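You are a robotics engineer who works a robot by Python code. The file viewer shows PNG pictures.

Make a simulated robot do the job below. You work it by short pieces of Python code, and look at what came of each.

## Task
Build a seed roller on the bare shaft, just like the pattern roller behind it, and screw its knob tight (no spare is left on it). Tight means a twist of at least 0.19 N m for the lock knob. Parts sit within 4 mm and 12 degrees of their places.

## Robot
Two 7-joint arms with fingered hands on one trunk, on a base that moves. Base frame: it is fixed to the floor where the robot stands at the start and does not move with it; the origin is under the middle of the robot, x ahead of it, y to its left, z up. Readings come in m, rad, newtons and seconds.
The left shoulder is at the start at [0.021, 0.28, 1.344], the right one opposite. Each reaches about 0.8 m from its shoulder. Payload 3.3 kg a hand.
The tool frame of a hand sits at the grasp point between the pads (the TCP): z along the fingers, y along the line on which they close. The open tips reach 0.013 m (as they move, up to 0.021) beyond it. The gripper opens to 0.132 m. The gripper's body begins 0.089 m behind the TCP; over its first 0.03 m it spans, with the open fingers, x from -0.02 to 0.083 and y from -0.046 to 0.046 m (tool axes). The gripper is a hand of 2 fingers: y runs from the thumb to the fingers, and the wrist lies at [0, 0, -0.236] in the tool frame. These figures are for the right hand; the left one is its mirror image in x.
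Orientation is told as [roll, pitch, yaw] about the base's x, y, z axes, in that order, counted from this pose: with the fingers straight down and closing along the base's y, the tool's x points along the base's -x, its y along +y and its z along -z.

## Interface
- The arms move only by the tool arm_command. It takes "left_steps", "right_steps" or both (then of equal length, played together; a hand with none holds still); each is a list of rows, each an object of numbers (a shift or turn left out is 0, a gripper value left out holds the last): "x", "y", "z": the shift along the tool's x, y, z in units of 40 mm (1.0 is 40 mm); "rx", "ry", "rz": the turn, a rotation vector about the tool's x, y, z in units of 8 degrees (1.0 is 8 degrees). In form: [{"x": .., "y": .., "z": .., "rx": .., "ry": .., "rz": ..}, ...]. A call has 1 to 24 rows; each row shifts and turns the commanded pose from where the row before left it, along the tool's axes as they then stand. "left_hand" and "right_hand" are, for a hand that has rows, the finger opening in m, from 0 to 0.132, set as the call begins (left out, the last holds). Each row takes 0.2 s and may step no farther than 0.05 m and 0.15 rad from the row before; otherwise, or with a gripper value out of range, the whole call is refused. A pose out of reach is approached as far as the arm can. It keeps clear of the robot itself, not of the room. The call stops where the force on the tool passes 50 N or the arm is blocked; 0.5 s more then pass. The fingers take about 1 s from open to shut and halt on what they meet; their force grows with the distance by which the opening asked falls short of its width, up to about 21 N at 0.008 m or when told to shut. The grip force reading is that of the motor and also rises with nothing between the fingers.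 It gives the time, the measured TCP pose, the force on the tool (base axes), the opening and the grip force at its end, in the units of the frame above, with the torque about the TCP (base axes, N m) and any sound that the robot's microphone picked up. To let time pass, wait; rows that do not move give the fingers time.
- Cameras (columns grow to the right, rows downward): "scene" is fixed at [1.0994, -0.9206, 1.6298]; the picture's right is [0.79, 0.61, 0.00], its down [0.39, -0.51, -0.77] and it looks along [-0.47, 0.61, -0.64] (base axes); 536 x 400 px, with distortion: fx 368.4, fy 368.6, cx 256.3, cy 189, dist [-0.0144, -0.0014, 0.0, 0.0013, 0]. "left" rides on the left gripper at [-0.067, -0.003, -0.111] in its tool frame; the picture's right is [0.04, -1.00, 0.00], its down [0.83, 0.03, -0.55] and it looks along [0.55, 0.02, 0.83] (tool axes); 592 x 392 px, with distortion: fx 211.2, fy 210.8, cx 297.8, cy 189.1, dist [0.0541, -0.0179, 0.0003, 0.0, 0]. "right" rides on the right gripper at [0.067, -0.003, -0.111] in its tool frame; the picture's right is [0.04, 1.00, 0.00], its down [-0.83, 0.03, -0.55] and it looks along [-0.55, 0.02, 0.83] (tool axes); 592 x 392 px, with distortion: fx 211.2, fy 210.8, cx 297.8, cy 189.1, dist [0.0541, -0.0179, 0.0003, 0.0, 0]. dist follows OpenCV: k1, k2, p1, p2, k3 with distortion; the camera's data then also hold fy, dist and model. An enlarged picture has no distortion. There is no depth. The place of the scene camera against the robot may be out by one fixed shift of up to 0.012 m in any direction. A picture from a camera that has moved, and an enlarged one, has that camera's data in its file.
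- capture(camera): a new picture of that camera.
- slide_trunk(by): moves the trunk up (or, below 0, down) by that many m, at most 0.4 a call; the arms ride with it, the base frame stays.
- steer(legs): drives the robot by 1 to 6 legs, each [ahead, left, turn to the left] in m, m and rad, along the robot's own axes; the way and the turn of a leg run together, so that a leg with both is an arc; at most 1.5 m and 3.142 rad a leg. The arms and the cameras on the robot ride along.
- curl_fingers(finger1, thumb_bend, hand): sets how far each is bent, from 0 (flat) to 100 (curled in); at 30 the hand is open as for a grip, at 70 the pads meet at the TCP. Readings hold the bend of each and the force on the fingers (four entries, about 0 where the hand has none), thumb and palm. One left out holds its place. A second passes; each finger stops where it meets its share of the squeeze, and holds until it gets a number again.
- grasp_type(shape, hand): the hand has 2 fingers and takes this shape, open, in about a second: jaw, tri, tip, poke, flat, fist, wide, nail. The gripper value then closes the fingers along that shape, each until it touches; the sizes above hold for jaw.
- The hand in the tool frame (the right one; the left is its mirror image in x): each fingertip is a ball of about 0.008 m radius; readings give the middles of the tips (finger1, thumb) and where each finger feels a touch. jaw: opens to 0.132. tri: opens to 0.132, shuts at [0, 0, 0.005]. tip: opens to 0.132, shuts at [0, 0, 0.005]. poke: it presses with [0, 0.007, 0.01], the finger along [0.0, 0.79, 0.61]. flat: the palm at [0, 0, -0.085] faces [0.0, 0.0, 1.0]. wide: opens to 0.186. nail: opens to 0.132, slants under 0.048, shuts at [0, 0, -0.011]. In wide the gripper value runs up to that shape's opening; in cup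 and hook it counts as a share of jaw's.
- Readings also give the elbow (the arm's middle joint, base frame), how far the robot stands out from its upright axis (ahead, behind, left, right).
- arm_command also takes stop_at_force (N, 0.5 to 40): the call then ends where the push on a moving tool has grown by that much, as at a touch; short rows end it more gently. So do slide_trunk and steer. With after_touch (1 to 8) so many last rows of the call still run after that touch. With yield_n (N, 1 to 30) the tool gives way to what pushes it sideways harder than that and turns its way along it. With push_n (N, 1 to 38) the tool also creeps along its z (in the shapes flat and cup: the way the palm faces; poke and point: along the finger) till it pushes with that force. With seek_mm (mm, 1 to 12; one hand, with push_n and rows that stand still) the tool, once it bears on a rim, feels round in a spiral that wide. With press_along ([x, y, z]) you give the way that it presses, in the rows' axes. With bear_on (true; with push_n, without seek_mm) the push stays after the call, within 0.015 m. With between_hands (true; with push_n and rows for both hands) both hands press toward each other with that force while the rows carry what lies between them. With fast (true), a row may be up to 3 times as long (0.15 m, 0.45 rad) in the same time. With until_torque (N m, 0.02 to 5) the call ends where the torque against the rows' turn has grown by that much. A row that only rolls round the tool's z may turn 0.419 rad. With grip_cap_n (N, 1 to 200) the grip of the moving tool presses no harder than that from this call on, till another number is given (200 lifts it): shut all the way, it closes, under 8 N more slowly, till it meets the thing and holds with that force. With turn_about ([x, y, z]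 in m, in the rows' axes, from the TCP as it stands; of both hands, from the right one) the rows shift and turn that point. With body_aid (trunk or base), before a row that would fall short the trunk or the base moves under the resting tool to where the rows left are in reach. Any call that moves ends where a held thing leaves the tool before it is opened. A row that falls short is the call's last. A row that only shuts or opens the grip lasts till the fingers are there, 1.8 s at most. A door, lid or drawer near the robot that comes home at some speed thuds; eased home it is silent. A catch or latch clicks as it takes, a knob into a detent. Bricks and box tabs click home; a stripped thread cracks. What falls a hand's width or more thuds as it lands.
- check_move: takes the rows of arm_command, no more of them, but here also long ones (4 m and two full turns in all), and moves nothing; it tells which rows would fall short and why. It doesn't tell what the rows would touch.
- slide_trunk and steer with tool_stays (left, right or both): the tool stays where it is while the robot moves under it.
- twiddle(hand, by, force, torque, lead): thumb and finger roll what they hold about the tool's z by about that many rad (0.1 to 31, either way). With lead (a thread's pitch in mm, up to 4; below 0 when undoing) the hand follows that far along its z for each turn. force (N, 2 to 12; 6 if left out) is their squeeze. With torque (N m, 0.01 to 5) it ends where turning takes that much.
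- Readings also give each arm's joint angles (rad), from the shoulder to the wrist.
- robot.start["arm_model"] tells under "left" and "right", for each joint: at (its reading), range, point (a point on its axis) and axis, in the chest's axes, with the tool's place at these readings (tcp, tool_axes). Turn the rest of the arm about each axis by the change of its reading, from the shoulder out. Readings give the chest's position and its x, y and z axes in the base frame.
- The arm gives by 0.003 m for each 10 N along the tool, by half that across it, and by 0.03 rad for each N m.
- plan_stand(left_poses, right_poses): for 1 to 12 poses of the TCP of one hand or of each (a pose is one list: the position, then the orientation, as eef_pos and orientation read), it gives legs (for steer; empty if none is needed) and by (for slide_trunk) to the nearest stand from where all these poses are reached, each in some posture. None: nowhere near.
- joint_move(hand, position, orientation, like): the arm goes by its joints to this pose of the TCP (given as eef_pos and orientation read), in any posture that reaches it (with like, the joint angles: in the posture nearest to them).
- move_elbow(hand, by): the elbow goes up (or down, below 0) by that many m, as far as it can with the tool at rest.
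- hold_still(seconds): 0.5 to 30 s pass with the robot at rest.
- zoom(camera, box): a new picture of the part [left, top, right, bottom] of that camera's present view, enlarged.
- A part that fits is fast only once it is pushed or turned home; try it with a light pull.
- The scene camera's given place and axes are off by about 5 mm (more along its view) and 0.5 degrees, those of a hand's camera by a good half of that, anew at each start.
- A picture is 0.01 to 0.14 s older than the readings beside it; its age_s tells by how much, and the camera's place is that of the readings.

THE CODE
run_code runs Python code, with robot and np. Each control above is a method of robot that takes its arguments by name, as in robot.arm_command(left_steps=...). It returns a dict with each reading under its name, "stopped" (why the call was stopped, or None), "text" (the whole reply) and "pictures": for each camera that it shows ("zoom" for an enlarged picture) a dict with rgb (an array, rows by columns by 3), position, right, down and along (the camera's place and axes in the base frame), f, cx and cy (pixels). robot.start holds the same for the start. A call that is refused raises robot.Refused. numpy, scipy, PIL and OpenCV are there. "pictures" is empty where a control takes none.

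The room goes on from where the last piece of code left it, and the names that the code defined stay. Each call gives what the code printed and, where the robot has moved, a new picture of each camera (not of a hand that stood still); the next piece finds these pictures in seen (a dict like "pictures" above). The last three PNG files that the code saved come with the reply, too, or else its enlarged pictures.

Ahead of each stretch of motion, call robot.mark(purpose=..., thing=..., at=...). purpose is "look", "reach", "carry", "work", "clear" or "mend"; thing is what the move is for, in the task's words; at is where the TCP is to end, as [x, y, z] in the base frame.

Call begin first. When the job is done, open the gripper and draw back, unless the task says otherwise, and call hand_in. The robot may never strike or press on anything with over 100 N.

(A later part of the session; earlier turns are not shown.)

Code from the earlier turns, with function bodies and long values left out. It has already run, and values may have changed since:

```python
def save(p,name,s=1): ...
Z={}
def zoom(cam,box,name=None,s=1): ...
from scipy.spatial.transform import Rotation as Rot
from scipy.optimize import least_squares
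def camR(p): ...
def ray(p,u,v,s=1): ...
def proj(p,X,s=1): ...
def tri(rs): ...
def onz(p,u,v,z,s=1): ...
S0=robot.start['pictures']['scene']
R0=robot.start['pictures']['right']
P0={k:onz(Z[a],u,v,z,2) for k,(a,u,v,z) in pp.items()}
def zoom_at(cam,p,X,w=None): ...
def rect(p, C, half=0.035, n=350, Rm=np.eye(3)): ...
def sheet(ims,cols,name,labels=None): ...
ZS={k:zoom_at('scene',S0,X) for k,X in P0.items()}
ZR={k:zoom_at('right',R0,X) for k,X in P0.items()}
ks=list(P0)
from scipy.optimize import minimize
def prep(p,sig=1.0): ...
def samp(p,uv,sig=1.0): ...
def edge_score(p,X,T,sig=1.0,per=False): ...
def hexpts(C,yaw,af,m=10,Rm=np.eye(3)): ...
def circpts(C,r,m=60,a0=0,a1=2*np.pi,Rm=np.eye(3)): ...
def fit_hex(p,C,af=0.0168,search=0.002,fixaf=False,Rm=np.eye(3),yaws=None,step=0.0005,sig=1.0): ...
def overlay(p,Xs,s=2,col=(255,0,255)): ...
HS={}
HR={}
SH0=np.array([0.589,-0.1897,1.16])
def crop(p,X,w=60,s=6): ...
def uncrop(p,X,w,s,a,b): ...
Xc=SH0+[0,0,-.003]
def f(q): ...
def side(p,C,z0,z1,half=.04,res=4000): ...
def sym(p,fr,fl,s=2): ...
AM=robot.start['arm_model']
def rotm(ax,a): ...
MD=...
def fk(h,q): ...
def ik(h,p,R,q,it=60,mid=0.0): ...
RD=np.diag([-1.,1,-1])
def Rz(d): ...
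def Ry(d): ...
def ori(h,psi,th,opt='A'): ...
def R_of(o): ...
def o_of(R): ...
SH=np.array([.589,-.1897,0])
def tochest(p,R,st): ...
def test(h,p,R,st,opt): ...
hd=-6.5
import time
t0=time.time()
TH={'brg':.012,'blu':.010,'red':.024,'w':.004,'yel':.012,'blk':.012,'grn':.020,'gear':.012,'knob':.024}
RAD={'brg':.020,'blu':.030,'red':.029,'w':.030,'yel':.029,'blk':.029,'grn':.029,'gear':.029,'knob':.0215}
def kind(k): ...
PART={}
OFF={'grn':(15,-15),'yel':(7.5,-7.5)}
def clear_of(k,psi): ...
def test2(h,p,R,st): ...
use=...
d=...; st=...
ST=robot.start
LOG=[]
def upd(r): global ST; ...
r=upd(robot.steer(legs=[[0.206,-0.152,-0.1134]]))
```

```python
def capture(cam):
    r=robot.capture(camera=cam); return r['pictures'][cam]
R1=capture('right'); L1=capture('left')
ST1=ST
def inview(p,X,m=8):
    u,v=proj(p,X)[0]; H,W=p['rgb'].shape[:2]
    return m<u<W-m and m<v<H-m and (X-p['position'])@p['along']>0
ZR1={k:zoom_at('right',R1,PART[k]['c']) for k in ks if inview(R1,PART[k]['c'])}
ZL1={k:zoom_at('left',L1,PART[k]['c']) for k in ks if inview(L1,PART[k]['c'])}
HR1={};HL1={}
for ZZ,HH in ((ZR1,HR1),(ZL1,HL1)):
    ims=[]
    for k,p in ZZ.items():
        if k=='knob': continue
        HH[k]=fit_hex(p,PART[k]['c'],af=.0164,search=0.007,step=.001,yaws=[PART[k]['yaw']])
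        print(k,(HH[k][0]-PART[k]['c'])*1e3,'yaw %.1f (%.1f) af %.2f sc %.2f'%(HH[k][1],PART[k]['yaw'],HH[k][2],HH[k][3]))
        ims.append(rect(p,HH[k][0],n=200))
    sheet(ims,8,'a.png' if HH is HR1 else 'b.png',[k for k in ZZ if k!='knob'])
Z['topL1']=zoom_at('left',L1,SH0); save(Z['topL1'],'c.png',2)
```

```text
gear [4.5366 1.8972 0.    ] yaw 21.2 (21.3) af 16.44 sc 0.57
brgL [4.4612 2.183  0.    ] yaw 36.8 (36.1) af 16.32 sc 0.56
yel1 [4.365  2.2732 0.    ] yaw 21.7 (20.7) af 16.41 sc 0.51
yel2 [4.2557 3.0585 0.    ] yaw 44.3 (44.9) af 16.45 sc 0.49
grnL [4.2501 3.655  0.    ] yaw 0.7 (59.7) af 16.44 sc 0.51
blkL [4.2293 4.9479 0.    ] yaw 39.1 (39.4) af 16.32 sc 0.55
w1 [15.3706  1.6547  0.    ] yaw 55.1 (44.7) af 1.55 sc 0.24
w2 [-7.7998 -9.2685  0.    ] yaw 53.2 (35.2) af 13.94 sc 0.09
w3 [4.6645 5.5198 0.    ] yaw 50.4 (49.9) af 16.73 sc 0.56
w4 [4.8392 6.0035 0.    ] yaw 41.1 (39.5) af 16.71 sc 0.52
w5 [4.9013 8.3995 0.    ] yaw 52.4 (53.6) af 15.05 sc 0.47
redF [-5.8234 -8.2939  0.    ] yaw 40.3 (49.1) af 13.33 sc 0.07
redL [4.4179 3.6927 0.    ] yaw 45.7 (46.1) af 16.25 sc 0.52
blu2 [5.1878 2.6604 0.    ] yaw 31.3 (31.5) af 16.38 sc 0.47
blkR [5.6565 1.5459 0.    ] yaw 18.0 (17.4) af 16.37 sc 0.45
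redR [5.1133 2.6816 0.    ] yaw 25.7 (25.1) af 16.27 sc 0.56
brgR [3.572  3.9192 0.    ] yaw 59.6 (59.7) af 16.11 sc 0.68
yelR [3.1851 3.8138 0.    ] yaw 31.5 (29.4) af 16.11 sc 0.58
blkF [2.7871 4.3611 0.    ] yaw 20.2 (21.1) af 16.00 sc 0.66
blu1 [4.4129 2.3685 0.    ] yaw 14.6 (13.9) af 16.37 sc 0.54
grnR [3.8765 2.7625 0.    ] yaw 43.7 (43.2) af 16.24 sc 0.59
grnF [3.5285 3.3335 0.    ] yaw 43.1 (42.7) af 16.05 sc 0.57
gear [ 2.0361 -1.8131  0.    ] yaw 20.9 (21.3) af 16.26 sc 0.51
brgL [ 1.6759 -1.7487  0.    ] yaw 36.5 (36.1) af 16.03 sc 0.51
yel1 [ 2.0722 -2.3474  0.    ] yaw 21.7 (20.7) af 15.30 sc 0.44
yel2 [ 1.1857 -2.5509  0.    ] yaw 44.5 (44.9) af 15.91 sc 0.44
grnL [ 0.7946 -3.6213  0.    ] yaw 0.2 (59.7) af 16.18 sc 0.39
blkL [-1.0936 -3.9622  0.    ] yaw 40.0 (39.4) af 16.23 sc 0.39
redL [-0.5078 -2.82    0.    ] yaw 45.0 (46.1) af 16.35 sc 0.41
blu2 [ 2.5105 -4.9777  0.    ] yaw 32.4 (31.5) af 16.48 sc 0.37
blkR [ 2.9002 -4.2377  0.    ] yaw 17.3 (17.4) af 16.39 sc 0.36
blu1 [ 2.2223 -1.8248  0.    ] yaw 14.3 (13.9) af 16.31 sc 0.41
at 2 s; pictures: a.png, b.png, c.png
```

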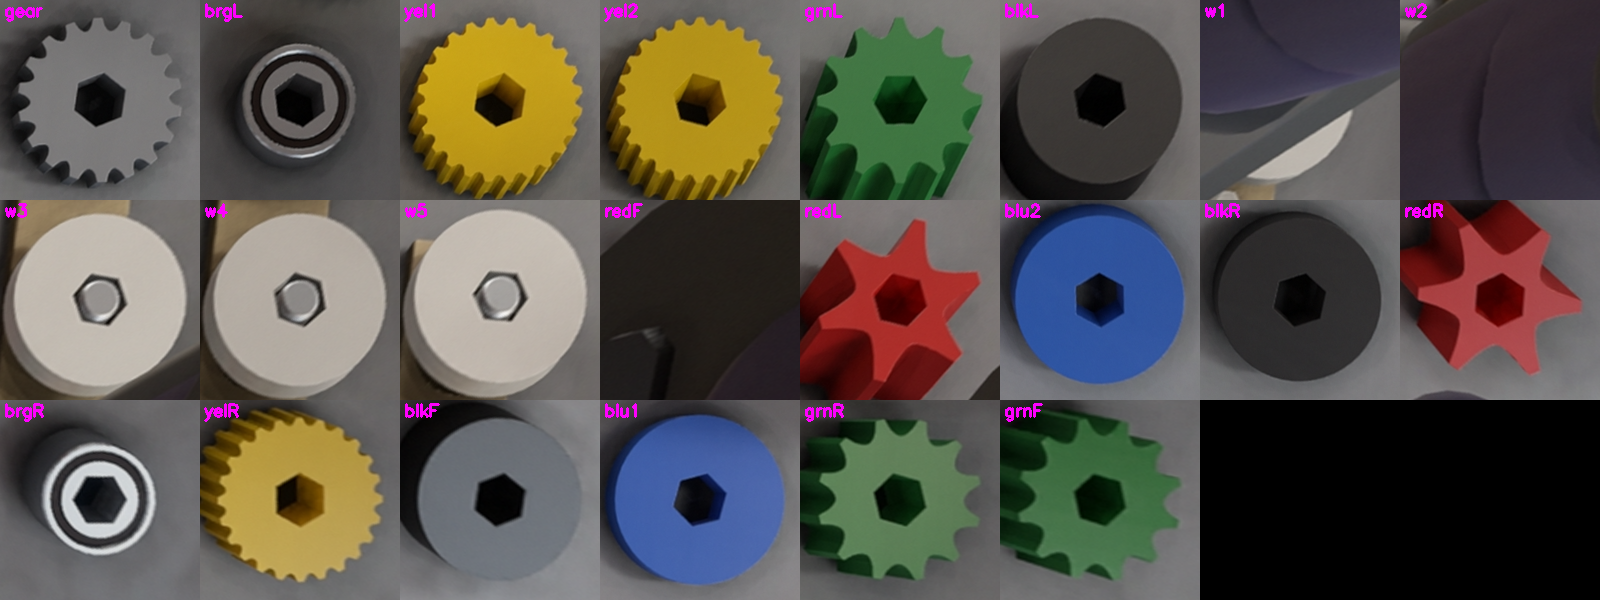

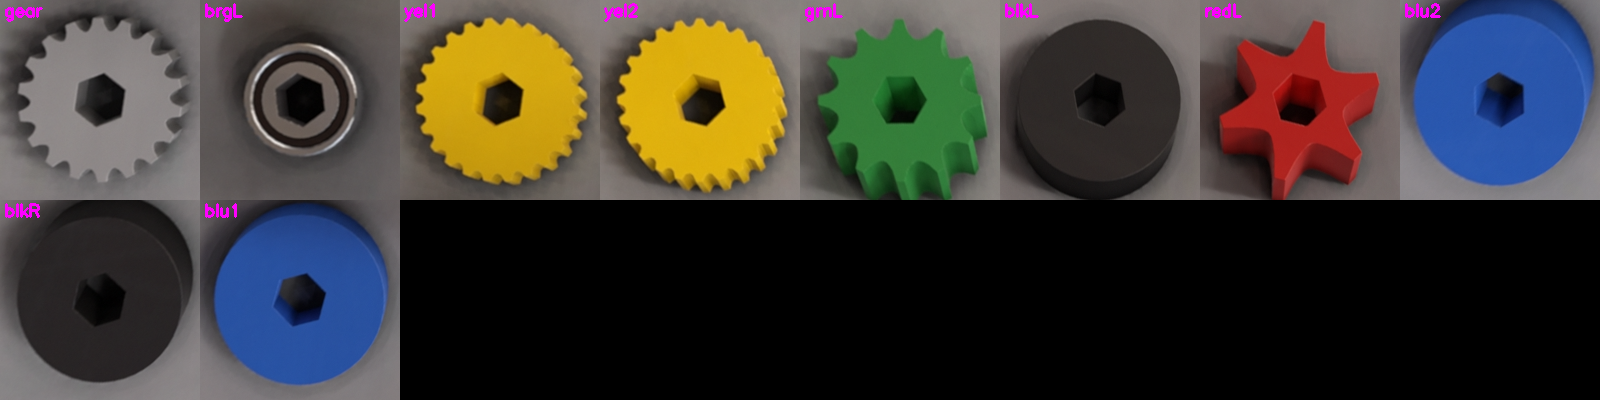

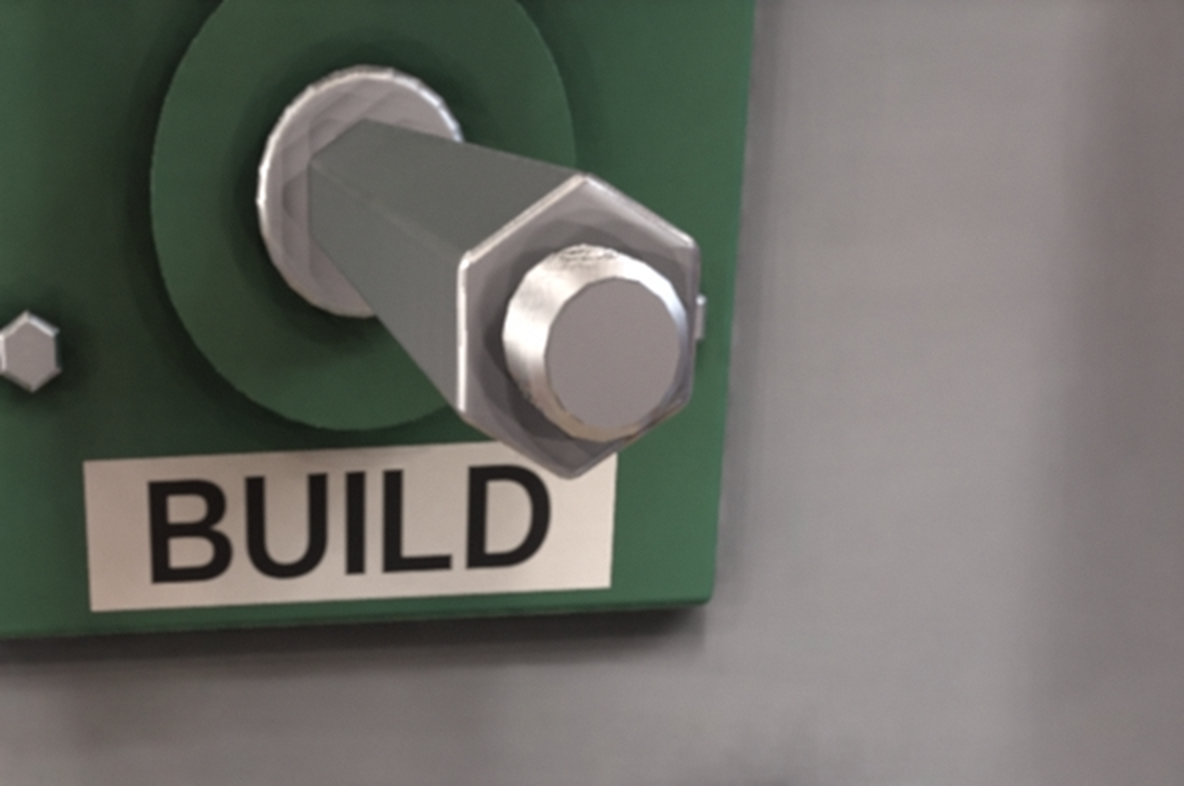

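```python
VIEWS={}  # name -> dict(cam, pos, R, free)
OBS=[]    # (view, point, x, y, weight sigma in rad)
def addview(name,cam,p,sp=.0003,sr=.0012): VIEWS[name]=dict(cam=cam,pos=np.array(p['position']),R=camR(p),sp=sp,sr=sr)
def addobs(view,pt,p,X,sig=None):
    c=(np.array(X)-p['position'])@camR(p); OBS.append((view,pt,c[0]/c[2],c[1]/c[2],sig or (0.35/p['f']+0.00008/c[2])))
def addpix(view,pt,p,u,v,s=1,sig=None):
    o,d=ray(p,u,v,s); addobs(view,pt,p,o+d*.4,sig or 0.7/p['f'])
addview('S','scene',S0,1e-6,1e-6); addview('R0','right',R0,.004,.004); addview('R1','right',R1); addview('L1','left',L1)
for k in HS: addobs('S',k,ZS[k],HS[k][0])
for k in HR: addobs('R0',k,ZR[k],HR[k][0])
for k in HR1:
    if k not in('w1','w2','redF','w5'): addobs('R1',k,ZR1[k],HR1[k][0])
for k in HL1:
    if k!='yel1': addobs('L1',k,ZL1[k],HL1[k][0])
addpix('S','stud',Z['topS'],*uncrop(Z['topS'],Xc,50,7,350,168))
addpix('R0','stud',Z['topR'],*uncrop(Z['topR'],Xc,50,7,1056-700,676))
addpix('L1','stud',Z['topL1'],614,353,2)
addobs('S','sho',Z['topS'],[0.585,-0.1846,1.149]); addobs('R0','sho',Z['topR'],[0.6004,-0.1889,1.149],.001)
vs=[(583,173),(461,259),(457,410),(570,478),(691,398),(699,246)]
V=np.array([onz(Z['topL1'],a,b,1.152,2) for a,b in vs])
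def f(q):
    a=np.radians(q[2]+np.arange(6)*60); return (np.c_[q[0]+q[3]*np.cos(a),q[1]+q[3]*np.sin(a)]-V[:,:2]).ravel()*1e3
o=least_squares(f,[.589,-.19,0,.0087]); print(o.x,o.x[2]%60,o.x[3]*3**.5,np.abs(o.fun).max())
addobs('L1','sho',Z['topL1'],[o.x[0],o.x[1],1.152])
addpix('S','collar',Z['s4'],680,453,2,.0006); addpix('R0','collar',Z['p6'],374,368,2,.002); addpix('L1','collar',Z['topL1'],363,190,2,.001)
def fit_circ(p,C,r,search=.002,step=.0005,fixr=False,Rm=np.eye(3),a0=0,a1=2*np.pi,sig=1.):
    C=np.array(C,float)
    def cen(q): return C+Rm@np.array([q[0],q[1],0])*1e-3
    def sc(q,sg): return -edge_score(p,*circpts(cen(q),r if fixr else q[2]*1e-3,Rm=Rm,a0=a0,a1=a1),sig=sg)
    g=np.arange(-search,search+1e-9,step)*1e3
    _,a,b=min([(sc([a,b,r*1e3],2*sig),a,b) for a in g for b in g]); q=np.array([a,b,r*1e3])
    for sg in (2*sig,sig):
        o=minimize(sc,q,args=(sg,),method='Nelder-Mead',options=dict(initial_simplex=np.vstack([q,q+np.eye(3)*.25]),xatol=3e-3,fatol=1e-6)); q=o.x
    return cen(q),q[2],-o.fun
for v,p in (('S',ZS['knob']),('R1',ZR1['knob']),('L1',ZL1['knob'])):
    c=fit_circ(p,PART['knob']['c'],.0053,search=.006); print(v,c); addobs(v,'knob',p,c[0])
CAL={c:np.zeros(6) for c in('scene','left','right')}
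G=dict(tz=.885,wz=.9045,sx=.589,sy=-.19,stud=1.171,sho=1.152,collar=.928,kz=.909)
EXTRA=[]  # functions (G,CAL)->residuals
def corr(pos,R,c):
    return pos+R@c[:3], R@Rot.from_rotvec(c[3:]).as_matrix()
def BA(verbose=True):
    pts=sorted({o[1] for o in OBS if o[1] in PART}); gs=list(G); vn=list(VIEWS); cs=list(CAL)
    x0=np.r_[np.concatenate([CAL[c] for c in cs]),[G[g] for g in gs],np.concatenate([PART[k]['c'][:2] for k in pts]),np.concatenate([VIEWS[v].get('d',np.zeros(6)) for v in vn])]
    def unpack(x):
        cal={c:x[6*i:6*i+6] for i,c in enumerate(cs)}; i=18
        g=dict(zip(gs,x[i:i+len(gs)])); i+=len(gs); P={}
        for k in pts:
            t=kind(k); P[k]=np.r_[x[i:i+2],g['wz'] if t=='w' else g['kz'] if t=='knob' else g['tz']+TH[t]]; i+=2
        for k in('stud','sho','collar'): P[k]=np.array([g['sx'],g['sy'],g[k]])
        d={v:x[i+6*j:i+6*j+6] for j,v in enumerate(vn)}
        return cal,g,P,d
    def res(x):
        cal,g,P,d=unpack(x); cam={v:corr(VIEWS[v]['pos'],VIEWS[v]['R'],cal[VIEWS[v]['cam']]+d[v]) for v in vn}; out=[]
        for v,k,a,b,s in OBS:
            c=((P[k] if isinstance(k,str) else np.array(k))-cam[v][0])@cam[v][1]; out+=[(c[0]/c[2]-a)/s,(c[1]/c[2]-b)/s]
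        for c in cs: out+=list(cal[c]/(np.array([.008]*3+[.006]*3) if c=='scene' else np.array([.002]*3+[.004]*3)))
        for v in vn: out+=list(d[v]/np.array([VIEWS[v]['sp']]*3+[VIEWS[v]['sr']]*3))
        for e in EXTRA: out+=list(e(g,cal))
        return np.array(out)
    o=least_squares(res,x0,x_scale=1e-3,loss='soft_l1',f_scale=2.,max_nfev=40)
    cal,g,P,d=unpack(o.x)
    for c in cs: CAL[c]=cal[c].copy()
    G.update({k:float(v) for k,v in g.items()})
    for k in pts: PART[k]['c']=P[k]
    for v in vn: VIEWS[v]['d']=d[v].copy()
    if verbose:
        r=o.fun[:2*len(OBS)].reshape(-1,2); print('rms',np.sqrt((r**2).mean()))
        for ob,e in zip(OBS,r):
            if np.abs(e).max()>3: print('  out',ob[:2],e)
        sd=np.sqrt(np.diag(np.linalg.inv(o.jac.T@o.jac)))
        for i,c in enumerate(cs): print(c,CAL[c]*1e3,'sd',np.round(sd[6*i:6*i+6]*1e3,1))
        print({k:(round(v,4),round(sd[18+i]*1e3,2)) for i,(k,v) in enumerate(G.items())})
        for v in vn[-5:]: print(v,d[v]*1e3)
BA()
for k in PART: print(k,PART[k]['c'])
```

```text
[ 0.5917 -0.19   -6.2404  0.009 ] 53.75955939488749 0.015507963694651673 0.14548911268488784
S (array([ 0.5318, -0.5168,  0.909 ]), np.float64(5.21481084123047), np.float64(0.41582614183425903))
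R1 (array([ 0.535 , -0.5095,  0.909 ]), np.float64(5.185478081836992), np.float64(0.5394178628921509))
L1 (array([ 0.5345, -0.5135,  0.909 ]), np.float64(5.2369376052306915), np.float64(0.4294571578502655))
rms 0.45989908165396287
scene [ 3.0205 -3.9969  2.7705 -4.2218  1.6634 -7.3023] sd [2.9 2.6 4.7 0.7 2.1 1.8]
left [ 1.2195  0.0179  0.1319  2.24   -6.0758 -2.5068] sd [1.7 1.6 1.5 1.4 1.9 2.4]
right [ 0.7345  0.1956  0.1056  2.8976 -4.2717 -2.7408] sd [1.6 1.6 1.5 1.4 1.9 2.4]
{'tz': (0.8839, np.float64(2.94)), 'wz': (0.9041, np.float64(2.94)), 'sx': (0.5922, np.float64(1.56)), 'sy': (-0.1897, np.float64(1.62)), 'stud': (1.1702, np.float64(1.81)), 'sho': (1.1529, np.float64(1.88)), 'collar': (0.9277, np.float64(2.91)), 'kz': (0.9056, np.float64(2.9))}
S [ 0. -0.  0. -0.  0. -0.]
R0 [-0.6627  2.8949  1.9833  0.8585  1.7579  1.3886]
R1 [ 0.02   -0.0109 -0.0085  0.1688 -0.5044 -0.3605]
L1 [ 0.0263  0.0004  0.003   0.1948 -0.4428 -0.2162]
gear [ 0.4639 -0.2477  0.8959]
brgL [ 0.4706 -0.1618  0.8959]
yel1 [ 0.4849 -0.0907  0.8959]
yel2 [0.5078 0.0119 0.8959]
grnL [0.5319 0.1092 0.9039]
blkL [0.6488 0.1455 0.8959]
w1 [ 0.7336 -0.0859  0.9041]
w2 [ 0.7427 -0.0071  0.9041]
w3 [0.7514 0.0718 0.9041]
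w4 [0.7604 0.1506 0.9041]
w5 [0.7692 0.2293 0.9041]
redF [0.8711 0.0973 0.9079]
redL [0.6332 0.0191 0.9079]
blu2 [ 0.4332 -0.6207  0.8939]
blkR [ 0.4297 -0.508   0.8959]
knob [ 0.5352 -0.5123  0.9056]
redR [ 0.5678 -0.6282  0.9079]
brgR [ 0.6573 -0.6264  0.8959]
yelR [ 0.7048 -0.5446  0.8959]
blkF [ 0.766  -0.6479  0.8959]
blu1 [ 0.5182 -0.3835  0.8939]
grnR [ 0.6461 -0.4     0.9039]
grnF [ 0.8156 -0.5056  0.9039]
at 2 s; pictures: none, as the robot has not moved
```

```python
from scipy.spatial.transform import Slerp
def pose(h,r=None):
    r=r or ST; return np.array(r[h+'_eef_pos']),R_of(r[h+'_orientation'])
def rows_of(p0,R0,poses):
    out=[]
    for p,R in poses:
        d=R0.T@(p-p0)/.04; w=Rot.from_matrix(R0.T@R).as_rotvec()/np.radians(8)
        out.append(dict(x=float(d[0]),y=float(d[1]),z=float(d[2]),rx=float(w[0]),ry=float(w[1]),rz=float(w[2]))); p0,R0=p,R
    return out
def rounded(pts,rad=.05,m=400):
    pts=[np.array(p,float) for p in pts]; out=[pts[0]]
    for i in range(1,len(pts)-1):
        a,b,c=pts[i-1:i+2]; la=np.linalg.norm(b-a); lc=np.linalg.norm(c-b)
        r=rad[i-1] if hasattr(rad,'__len__') else rad
        A=b+(a-b)/la*min(r,la*.5); C=b+(c-b)/lc*min(r,lc*.5)
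        for t in np.linspace(0,1,15): out.append((1-t)**2*A+2*t*(1-t)*b+t*t*C)
    out.append(pts[-1]); out=np.array(out)
    s=np.r_[0,np.cumsum(np.linalg.norm(np.diff(out,axis=0),axis=1))]+np.arange(len(out))*1e-9
    return out,s
def path(p0,R0,vias,R1,rad=.05,rot=(0,1),v=.04,w=.13,n=None,nmin=2,ein=.2,eout=.25):
    P,s=rounded([p0]+list(vias),rad); L=s[-1]; rv=Rot.from_matrix(R0.T@R1).as_rotvec()
    tt=np.linspace(0,1,401); vel=np.minimum(1,np.minimum(.25+.75*tt/max(ein,1e-6),.15+.85*(1-tt)/max(eout,1e-6)))
    u=np.r_[0,np.cumsum((vel[1:]+vel[:-1])/2)]; u/=u[-1]
    uu=np.linspace(0,1,401); fr=np.clip((uu-rot[0])/(rot[1]-rot[0]),0,1); fr=.6*fr+.4*(fr*fr*(3-2*fr))
    cost=np.r_[0,np.cumsum(np.maximum(np.diff(uu)*L/v,np.diff(fr)*np.linalg.norm(rv)/w)+1e-9)]
    if n is None: n=max(nmin,int(np.ceil(cost[-1]/vel.mean())))
    n=min(n,24); out=[]
    for k in range(1,n+1):
        x=np.interp(np.interp(k/n,tt,u)*cost[-1],cost,uu)
        out.append((np.array([np.interp(x*L,s,P[:,j]) for j in range(3)]),R0@Rot.from_rotvec(rv*np.interp(x,uu,fr)).as_matrix()))
    return out
def hand_spheres(h,wd,held=None):
    sx=1 if h=='right' else -1; S=[]
    for s in(1,-1):
        a=np.array([0,s*.028,-.085]); b=np.array([0,s*(wd/2+.018),-.035]); c=np.array([0,s*(wd/2+.008),.012])
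        for t in np.linspace(0,1,4): S.append([*(a+t*(b-a)),.013])
        for t in np.linspace(.3,1,4): S.append([*(b+t*(c-b)),.008 if t==1 else .010])
    for y in(-.026,0,.026):
        for z in(-.105,-.125): S.append([0,y,z,.023])
    S+=[[sx*.067,0,-.111,.024],[sx*.04,0,-.115,.012]]+[[0,0,z,.042] for z in(-.17,-.2,-.236)]
    return np.array(S)
STACK=[]; GONE=set()
def stack_top(): return G['collar']+sum(TH[kind(k)] for k in STACK)
def obstacles(skip=()):
    O={'shaft':(G['sx'],G['sy'],.009,G['stud']),'boss':(G['sx'],G['sy'],.028,G['collar']-.004),'pattern':(.796,-.343,.031,1.18),'pplate':(.79,-.343,.075,.896),'plate':(G['sx']-.008,G['sy'],.066,.892)}
    if STACK: O['stack']=(G['sx'],G['sy'],.030,stack_top())
    for k,v in PART.items():
        if k not in GONE: O[k]=(v['c'][0],v['c'][1],RAD[kind(k)],v['c'][2])
    return {k:v for k,v in O.items() if k not in skip}
def clearance(h,poses,wd,held=None,skip=(),p0=None):
    S=hand_spheres(h,wd); O=obstacles(skip); res={}
    oh='left' if h=='right' else 'right'; po,Ro=pose(oh); So=hand_spheres(oh,ST[oh+'_gripper_width']); Xo=So[:,:3]@Ro.T+po
    el=np.array(ST[oh+'_elbow']); Xo=np.vstack([Xo]+[Xo[-1]+t*(el-Xo[-1]) for t in(.25,.5,.75,1)]); ro=np.r_[So[:,3],[.05]*4]
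    seq=[]; pp=pose(h)[0] if p0 is None else p0
    for p,R in poses:
        for t in(.33,.66,1): seq.append((pp+t*(p-pp),R))
        pp=p
    for p,R in seq:
        X=S[:,:3]@R.T+p; r=S[:,3]
        if held is not None:
            c=p+R@np.array([0,0,.012]); a=np.linspace(0,2*np.pi,16,endpoint=False)
            X=np.vstack([X,np.c_[(held-.008)*np.cos(a),(held-.008)*np.sin(a),0*a-.004]+c]); r=np.r_[r,[.008]*16]
        for k,(x,y,rr,z) in O.items():
            dh=np.hypot(X[:,0]-x,X[:,1]-y)-rr; dz=X[:,2]-z
            d=np.where((dh<0)&(dz<0),np.maximum(dh,dz),np.hypot(np.maximum(dh,0),np.maximum(dz,0)))-r
            res[k]=min(res.get(k,9),d.min())
        res['table']=min(res.get('table',9),(X[:,2]-r).min()-G['tz'])
        res['otherhand']=min(res.get('otherhand',9),(np.linalg.norm(X[:,None]-Xo[None],axis=2)-r[:,None]-ro[None]).min())
    return {k:round(float(v)*1e3,1) for k,v in sorted(res.items(),key=lambda kv:kv[1])[:4]}
def brief(r,h):
    print('t %.1f'%r['time'],h,'pos',np.array(r[h+'_eef_pos']),'ori',r[h+'_orientation'],'F',r[h+'_ft_force'],'M',r[h+'_moment'],'w',r[h+'_gripper_width'],'gf',r[h+'_grip_force'],'stopped',r['stopped'])
    extra=[l for l in r['text'].split('\n') if not l.startswith(('left_','right_','time','trunk travel','robot x','stands out','chest '))]
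    if extra: print('   ',extra)
def go(h,poses,wd=None,quiet=False,**kw):
    a={h+'_steps':rows_of(*pose(h),poses)}
    if wd is not None: a[h+'_hand']=float(wd)
    r=upd(robot.arm_command(**a,**kw))
    if not quiet: brief(r,h)
    return r
def check(h,poses):
    r=robot.check_move(**{h+'_steps':rows_of(*pose(h),poses)}); print(r['text'])
TIP=np.array([0,0,.012])
def tcp_for(c,R,tip=None): return np.array(c)-R@(TIP if tip is None else tip)
def near(a,ref,per=60): return a-per*np.round((a-ref)/per)
RL=ori('left',near(PART['brgL']['yaw']-90,-54),30); pL=tcp_for(PART['brgL']['c']+[0,0,.045+.05],RL)
RR=ori('right',near(PART['blu1']['yaw']-90,44),30); pR=tcp_for(PART['blu1']['c']+[0,0,.045+.05],RR)
pl=path(*pose('left'),[[.485,-.125,1.21],pL],RL,rad=.1,n=24,ein=.1,eout=.12)
pr=path(*pose('right'),[pR],RR,n=24)
print(clearance('left',pl,.1),clearance('right',pr,.1))
rl=rows_of(*pose('left'),pl); print(max(np.linalg.norm([r['rx'],r['ry'],r['rz']]) for r in rl)*np.radians(8))
print(robot.check_move(left_steps=rl,right_steps=rows_of(*pose('right'),pr))['text'])
```

```text
{'shaft': 41.8, 'boss': 88.4, 'yel1': 89.1, 'gear': 93.8} {'blu1': 91.0, 'table': 97.0, 'grnR': 97.4, 'knob': 99.9}
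0.10723293594420925
right hand would fall short: row 8, 9, 10, 11, 12, 13, 14, 15, 16, 17, 18, 19, 20, 21, 23 (row 8: joint 1, 4 at its end (1 is at the shoulder); short by 0.013 m and 0.052 rad; another posture of the arm reaches the last pose; with body_aid the robot looks for a place from which the rows are in reach)
left fingertips at the last pose, as now bent (base frame): [[0.408, -0.202, 0.997], [0.528, -0.114, 0.997]]
right fingertips at the last pose, as now bent (base frame): [[0.463, -0.331, 0.996], [0.565, -0.437, 0.997]]
at 2 s; pictures: scene
```

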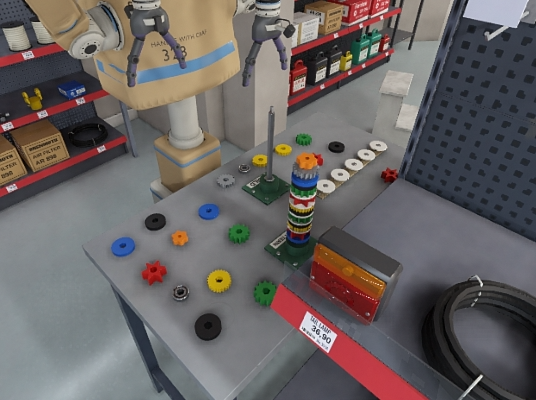

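```python
for via,rot in (([.54,-.37,1.22],(.15,1)),([.57,-.37,1.2],(.2,1))):
    pr=path(*pose('right'),[via,pR],RR,n=24,rad=.12,rot=rot)
    print(clearance('right',pr,.1))
    print(robot.check_move(left_steps=rl,right_steps=rows_of(*pose('right'),pr))['text'])
```

```text
{'otherhand': 57.5, 'blu1': 91.0, 'table': 97.0, 'grnR': 97.4}
every row is in reach
left fingertips at the last pose, as now bent (base frame): [[0.408, -0.202, 0.997], [0.528, -0.114, 0.997]]
right fingertips at the last pose, as now bent (base frame): [[0.463, -0.331, 0.996], [0.565, -0.438, 0.996]]
{'otherhand': 52.4, 'blu1': 91.0, 'table': 97.0, 'grnR': 97.4}
every row is in reach
left fingertips at the last pose, as now bent (base frame): [[0.408, -0.202, 0.997], [0.528, -0.114, 0.997]]
right fingertips at the last pose, as now bent (base frame): [[0.463, -0.331, 0.996], [0.565, -0.437, 0.997]]
at 2 s; pictures: scene
```

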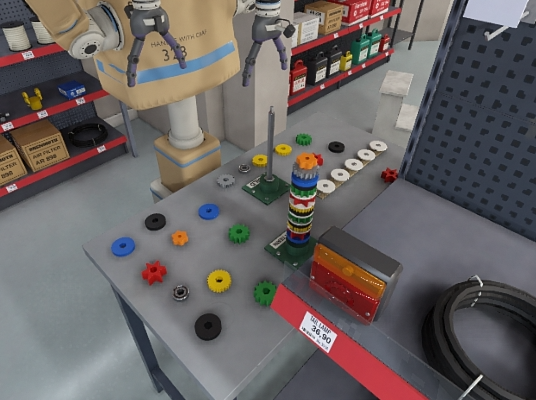

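```python
pr=path(*pose('right'),[[.54,-.375,1.22],pR],RR,n=24,rad=.12,rot=(.15,1))
robot.mark(purpose='reach',thing='bearing (left hand) and blue disc (right hand)',at=[float(x) for x in pL-[0,0,.05]])
r=upd(robot.arm_command(left_steps=rl,right_steps=rows_of(*pose('right'),pr),left_hand=.056,right_hand=.076))
print(r['text']); print(pL,o_of(RL),pR,o_of(RR))
# pictures here cost nothing and serve the calibration
R2=capture('right'); L2=capture('left'); ST2=ST
ZR2={k:zoom_at('right',R2,PART[k]['c']) for k in ks if inview(R2,PART[k]['c'],20)}
ZL2={k:zoom_at('left',L2,PART[k]['c']) for k in ks if inview(L2,PART[k]['c'],20)}
if r['stopped'] is None:
    r=upd(robot.slide_trunk(by=-.05)); print(r['text'])
```

```text
time: 8.0
left_eef_pos: [0.4654, -0.1563, 1.0005]
left_orientation: [-0.001, 0.529, 2.199]
left_ft_force: [0.3, 0.2, -0.8]
left_moment: [0.01, 0.01, -0.02]
left_gripper_width: 0.0559
left_grip_force: 0.1
left_shape: jaw
left_bend: [53.0, 53.0]
left_finger forces: [0.1, 0.0, 0.0, 0.0, 0.0, 0.0]
left_fingertips: [[-0.0012, 0.0362, 0.0052], [-0.001, -0.0361, 0.0042]]
left_joint angles: [1.728, -0.007, -2.124, 2.375, -0.965, -0.798, 1.386]
left_elbow: [0.5374, 0.0538, 1.3741]
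right_eef_pos: [0.5133, -0.3877, 1.001]
right_orientation: [0.002, -0.527, 0.765]
right_ft_force: [0.0, 0.5, 0.1]
right_moment: [0.01, 0.01, -0.01]
right_gripper_width: 0.0759
right_grip_force: 0.0
right_shape: jaw
right_bend: [47.0, 47.0]
right_finger forces: [0.1, 0.1, 0.0, 0.0, 0.0, 0.1]
right_fingertips: [[0.0003, 0.0463, 0.0062], [-0.0007, -0.0459, 0.0054]]
right_joint angles: [1.651, 0.888, -2.105, 2.32, -0.653, -0.482, 0.283]
right_elbow: [0.3659, -0.6788, 1.3471]
left joints allow a turn about the tool's z of: [4.363, -1.571]
right joints allow a turn about the tool's z of: [2.618, -3.316]
trunk travel left (down, up): [-0.625, 0.136]
robot x, y, heading: [0.2003, -0.1636, -0.11]
stands out: [0.389, 0.307, 0.341, 0.563]
chest position: [0.2023, -0.1674, 1.3445]
chest axes: [[0.9935, -0.1138, -0.0063], [0.1138, 0.9935, 0.0012], [0.0061, -0.0019, 1.0]]
[ 0.467  -0.157   1.0013] [-0.      0.5236  2.2003] [ 0.5138 -0.3877  0.9993] [ 0.     -0.5236  0.7664]
time: 9.2
left_eef_pos: [0.466, -0.1548, 0.9515]
left_orientation: [0.001, 0.529, 2.199]
left_ft_force: [-0.5, -0.5, 0.1]
left_moment: [0.0, -0.02, 0.0]
left_gripper_width: 0.0559
left_grip_force: 0.0
left_shape: jaw
left_bend: [53.0, 53.0]
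left_finger forces: [0.0, 0.0, 0.0, 0.0, 0.0, 0.1]
left_fingertips: [[-0.0012, 0.0362, 0.0052], [-0.001, -0.0361, 0.0042]]
left_joint angles: [1.485, 0.106, -1.855, 2.381, -1.339, -0.801, 1.388]
left_elbow: [0.5379, 0.086, 1.2582]
right_eef_pos: [0.5131, -0.3864, 0.9512]
right_orientation: [0.002, -0.527, 0.765]
right_ft_force: [0.3, 0.1, -0.6]
right_moment: [0.0, -0.03, 0.01]
right_gripper_width: 0.0759
right_grip_force: 0.2
right_shape: jaw
right_bend: [47.0, 47.0]
right_finger forces: [0.1, 0.1, 0.2, 0.1, 0.1, 0.0]
right_fingertips: [[0.0003, 0.0463, 0.0062], [-0.0007, -0.0459, 0.0054]]
right_joint angles: [1.178, 0.955, -1.443, 2.321, -1.044, -0.501, 0.258]
right_elbow: [0.3339, -0.6854, 1.2201]
trunk travel left (down, up): [-0.575, 0.186]
robot x, y, heading: [0.2003, -0.1636, -0.11]
stands out: [0.388, 0.307, 0.356, 0.566]
chest position: [0.2017, -0.1661, 1.2934]
chest axes: [[0.9934, -0.1138, -0.0104], [0.1138, 0.9935, 0.0011], [0.0102, -0.0023, 0.9999]]
at 9 s; pictures: scene, right, left, 144_zoom.png, 145_zoom.png, 146_zoom.png
```

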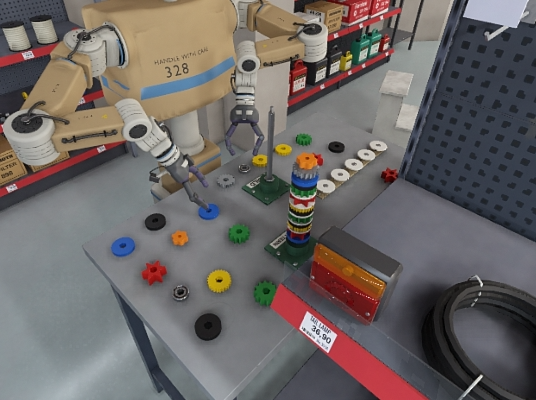

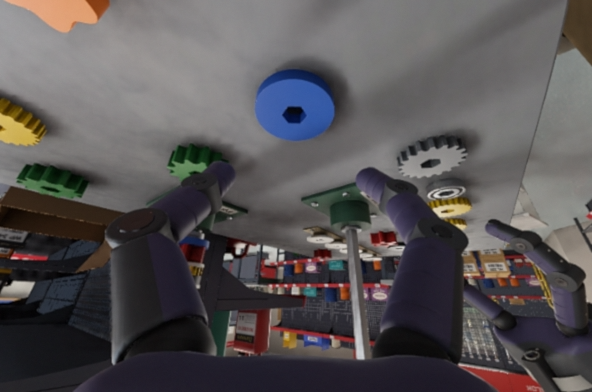

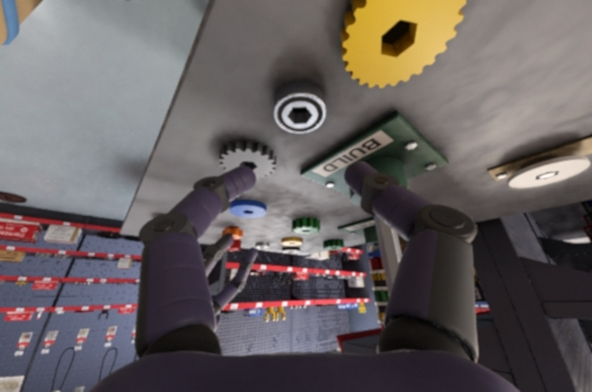

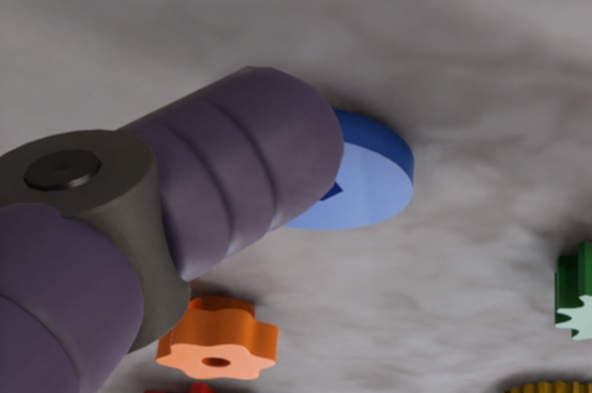

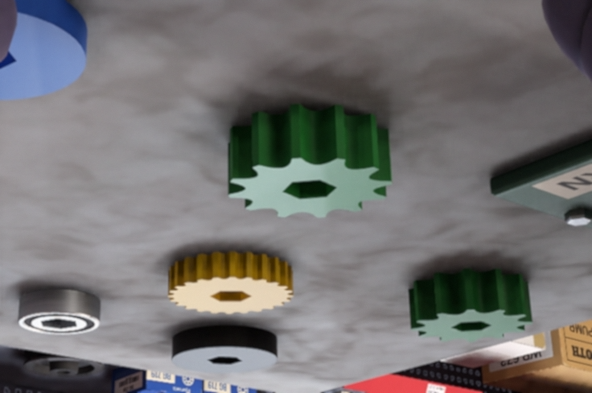

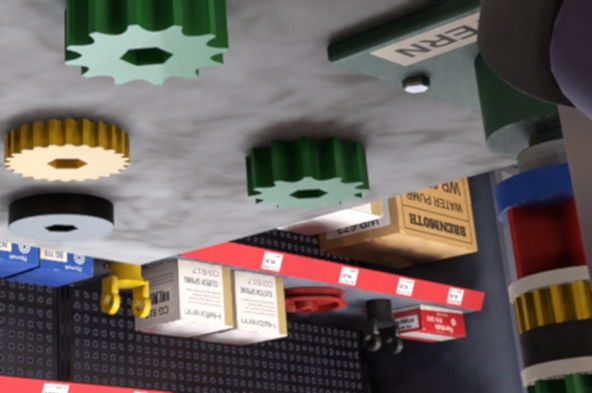

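```python
TIP=np.array([0,0,.005])
def calp(p,cam,d=None):
    q={k:v for k,v in p.items()}; pos,R=corr(np.array(p['position']),camR(p),CAL[cam]+(0 if d is None else d))
    q.update(position=pos,right=R[:,0],down=R[:,1],along=R[:,2]); return q
def observe(view,cam,p,ZZ,minel=14,search=.003,show=None,only=None):
    addview(view,cam,p); ims=[];lab=[]
    for k,z in ZZ.items():
        if k in GONE or (only and k not in only): continue
        c=PART[k]['c']; d=p['position']-c; el=np.degrees(np.arcsin(d[2]/np.linalg.norm(d)))
        if el<minel: continue
        zc=calp(z,cam)
        if k=='knob':
            X,af,sc=fit_circ(zc,c,.0052,search=search); y=PART[k]['yaw']; ok=abs(af-5.2)<.4 and sc>.3
        else:
            X,y,af,sc=fit_hex(zc,c,af=.0164,search=search,step=.001,yaws=[PART[k]['yaw']]); ok=abs(af-16.5)<.55 and abs(near(y,PART[k]['yaw'])-PART[k]['yaw'])<3 and sc>.25
        print(view,k,'el %.0f'%el,np.round((X-c)*1e3,1)[:2],'yaw %.1f (%.1f) af %.2f sc %.2f'%(y,PART[k]['yaw'],af,sc),'' if ok else 'REJ')
        if ok: addobs(view,k,zc,X)
        ims.append(rect(zc,X,half=.02,n=200)); lab.append(k)
    if show and ims: sheet(ims,8,show,lab)
def zooms(cam,p,keys=None):
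    pc=calp(p,cam)
    return {k:zoom_at(cam,pc,PART[k]['c']) for k in (keys or ks) if k not in GONE and inview(pc,PART[k]['c'],15)}
R3=capture('right'); L3=capture('left'); ZR3=zooms('right',R3); ZL3=zooms('left',L3)
observe('R2','right',R2,ZR2); observe('L2','left',L2,ZL2); observe('R3','right',R3,ZR3); observe('L3','left',L3,ZL3)
BA()
z=zoom_at('left',calp(L3,'left'),np.array([.796,-.343,.96])); save(z,'a.png',2)
z=zoom_at('right',calp(R3,'right'),np.array([.796,-.343,.96])); save(z,'b.png',2)
z=zoom('scene',[180,95,300,185],'c.png',2)
```

```text
R2 gear el 37 [ 2.3 -2.6] yaw 21.9 (21.3) af 16.30 sc 0.50 
R2 brgL el 29 [ 2.  -4.1] yaw 36.2 (36.1) af 16.26 sc 0.55 
R2 yel1 el 24 [ 1.7 -5.6] yaw 22.1 (20.7) af 16.04 sc 0.54 
R2 yel2 el 19 [ 1.2 -7.6] yaw 45.7 (44.9) af 15.66 sc 0.55 REJ
R2 grnL el 15 [ -8.9 -17.9] yaw 34.8 (59.7) af -0.00 sc 0.63 REJ
R2 blkL el 14 [  1.6 -10.5] yaw 14.9 (39.4) af 10.45 sc 0.63 REJ
R2 w1 el 18 [-1.9 -4.6] yaw 47.3 (44.7) af 16.16 sc 0.45 
R2 w2 el 16 [-0.3 -4.4] yaw 57.6 (35.2) af 14.68 sc 0.35 REJ
R2 w3 el 14 [ 0.5 -5.3] yaw 58.4 (49.9) af 16.99 sc 0.15 REJ
R2 redL el 16 [-0.3 -5.3] yaw 46.0 (46.1) af 15.59 sc 0.65 REJ
R2 brgR el 31 [-3. -3.] yaw 59.7 (59.7) af 16.40 sc 0.01 REJ
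R2 blu1 el 55 [ 1.4 -0.1] yaw 14.3 (13.9) af 16.40 sc 0.45 
R2 grnR el 36 [-0.5  0.3] yaw 44.0 (43.2) af 16.30 sc 0.53 
R2 grnF el 22 [-2.3  2. ] yaw 41.7 (42.7) af 16.28 sc 0.50 
L2 gear el 41 [0.8 2.8] yaw 19.8 (21.3) af 16.16 sc 0.18 REJ
L2 brgL el 54 [ 1.9 -1.1] yaw 35.8 (36.1) af 16.26 sc 0.25 REJ
L2 yel2 el 52 [-3. -3.] yaw 44.9 (44.9) af 16.40 sc 0.01 REJ
L2 w1 el 25 [-3.6  2.3] yaw 44.7 (44.7) af 16.38 sc 0.56 
L2 blu2 el 17 [-4.3 -4.4] yaw 30.9 (31.5) af 18.69 sc 0.07 REJ
L2 blkR el 20 [-11.8   1.7] yaw 10.8 (17.4) af 20.25 sc 0.21 REJ
L2 knob el 18 [-0.4  0.5] yaw 29.0 (29.0) af 8.15 sc 0.29 REJ
L2 redR el 15 [ 3.1 -2.8] yaw 28.9 (25.1) af 18.49 sc 0.39 REJ
L2 brgR el 15 [-0.8  7.7] yaw 22.0 (59.7) af 0.00 sc 0.56 REJ
L2 yelR el 16 [ 0.2 -4.7] yaw 27.6 (29.4) af 22.53 sc 0.27 REJ
L2 blu1 el 26 [-1.6  7.4] yaw 55.0 (13.9) af 17.77 sc 0.17 REJ
L2 grnR el 21 [ 0.6 -3.9] yaw 43.2 (43.2) af 18.78 sc 0.21 REJ
L2 grnF el 15 [-3.9  4. ] yaw 40.2 (42.7) af -0.01 sc 0.64 REJ
R3 gear el 28 [ 0.6 -5.4] yaw 22.1 (21.3) af 16.19 sc 0.49 
R3 brgL el 21 [-2.6  6.4] yaw 47.8 (36.1) af 11.43 sc 0.39 REJ
R3 yel1 el 17 [ 0.2 -8.9] yaw 21.8 (20.7) af 15.97 sc 0.57 
R3 brgR el 23 [-3. -3.] yaw 59.7 (59.7) af 16.40 sc 0.01 REJ
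R3 blu1 el 45 [-1.  -1.9] yaw 14.2 (13.9) af 16.25 sc 0.46 
R3 grnR el 26 [-6.1 -3. ] yaw 46.0 (43.2) af 12.55 sc 0.26 REJ
R3 grnF el 16 [ 6.6 -8.1] yaw 52.3 (42.7) af 20.58 sc 0.25 REJ
L3 gear el 31 [-0.4  5.8] yaw 21.4 (21.3) af 16.39 sc 0.39 
L3 brgL el 44 [-0.1 -1.2] yaw 37.3 (36.1) af 16.17 sc 0.29 
L3 yel1 el 53 [-1.3  3.2] yaw 22.0 (20.7) af 16.34 sc 0.54 
L3 w1 el 18 [-5.5  3.5] yaw 45.0 (44.7) af 16.44 sc 0.52 
L3 w3 el 16 [-3. -3.] yaw 49.9 (49.9) af 16.40 sc 0.01 REJ
L3 blkR el 15 [ -5.6 -25.7] yaw 25.7 (17.4) af 13.04 sc 0.15 REJ
L3 blu1 el 19 [-0.9  7.5] yaw 14.9 (13.9) af 15.95 sc 0.56 
L3 grnR el 15 [-2.8  8.1] yaw 42.6 (43.2) af 15.25 sc 0.62 REJ
rms 2.3862500363016967
  out ('L3', 'brgL') [ 15.8006 -27.1809]
scene [ 5.4661 -2.8767 -4.1641 -4.2546  0.2953 -8.4348] sd [1.9 1.2 1.9 0.7 1.6 1.2]
left [ 0.077   0.4231 -1.0217  2.049  -5.8918 -3.1678] sd [0.4 0.7 0.7 1.1 1.6 1.5]
right [ 0.8042  0.7087 -2.7498  3.7429 -2.5357 -3.3495] sd [0.6 0.8 0.8 1.  1.6 1.5]
{'tz': (0.8818, np.float64(0.87)), 'wz': (0.9019, np.float64(0.88)), 'sx': (0.5927, np.float64(0.35)), 'sy': (-0.1884, np.float64(0.35)), 'stud': (1.1702, np.float64(0.86)), 'sho': (1.1528, np.float64(0.86)), 'collar': (0.9259, np.float64(1.16)), 'kz': (0.9036, np.float64(0.92))}
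L1 [-0.2978  0.0718 -0.1908  0.1725  0.0641 -1.1566]
R2 [ 0.2386 -0.15   -1.2284  0.509   0.6558  1.6358]
L2 [ 0.1025 -0.     -0.1051  0.0988  0.8993  0.0961]
R3 [ 0.066   0.399   0.0626 -0.5076  0.4701 -0.4828]
L3 [ 0.1743 -0.0621  0.2927 -0.0922 -1.6033  0.71  ]
at 9 s; pictures: a.png, b.png, c.png
```

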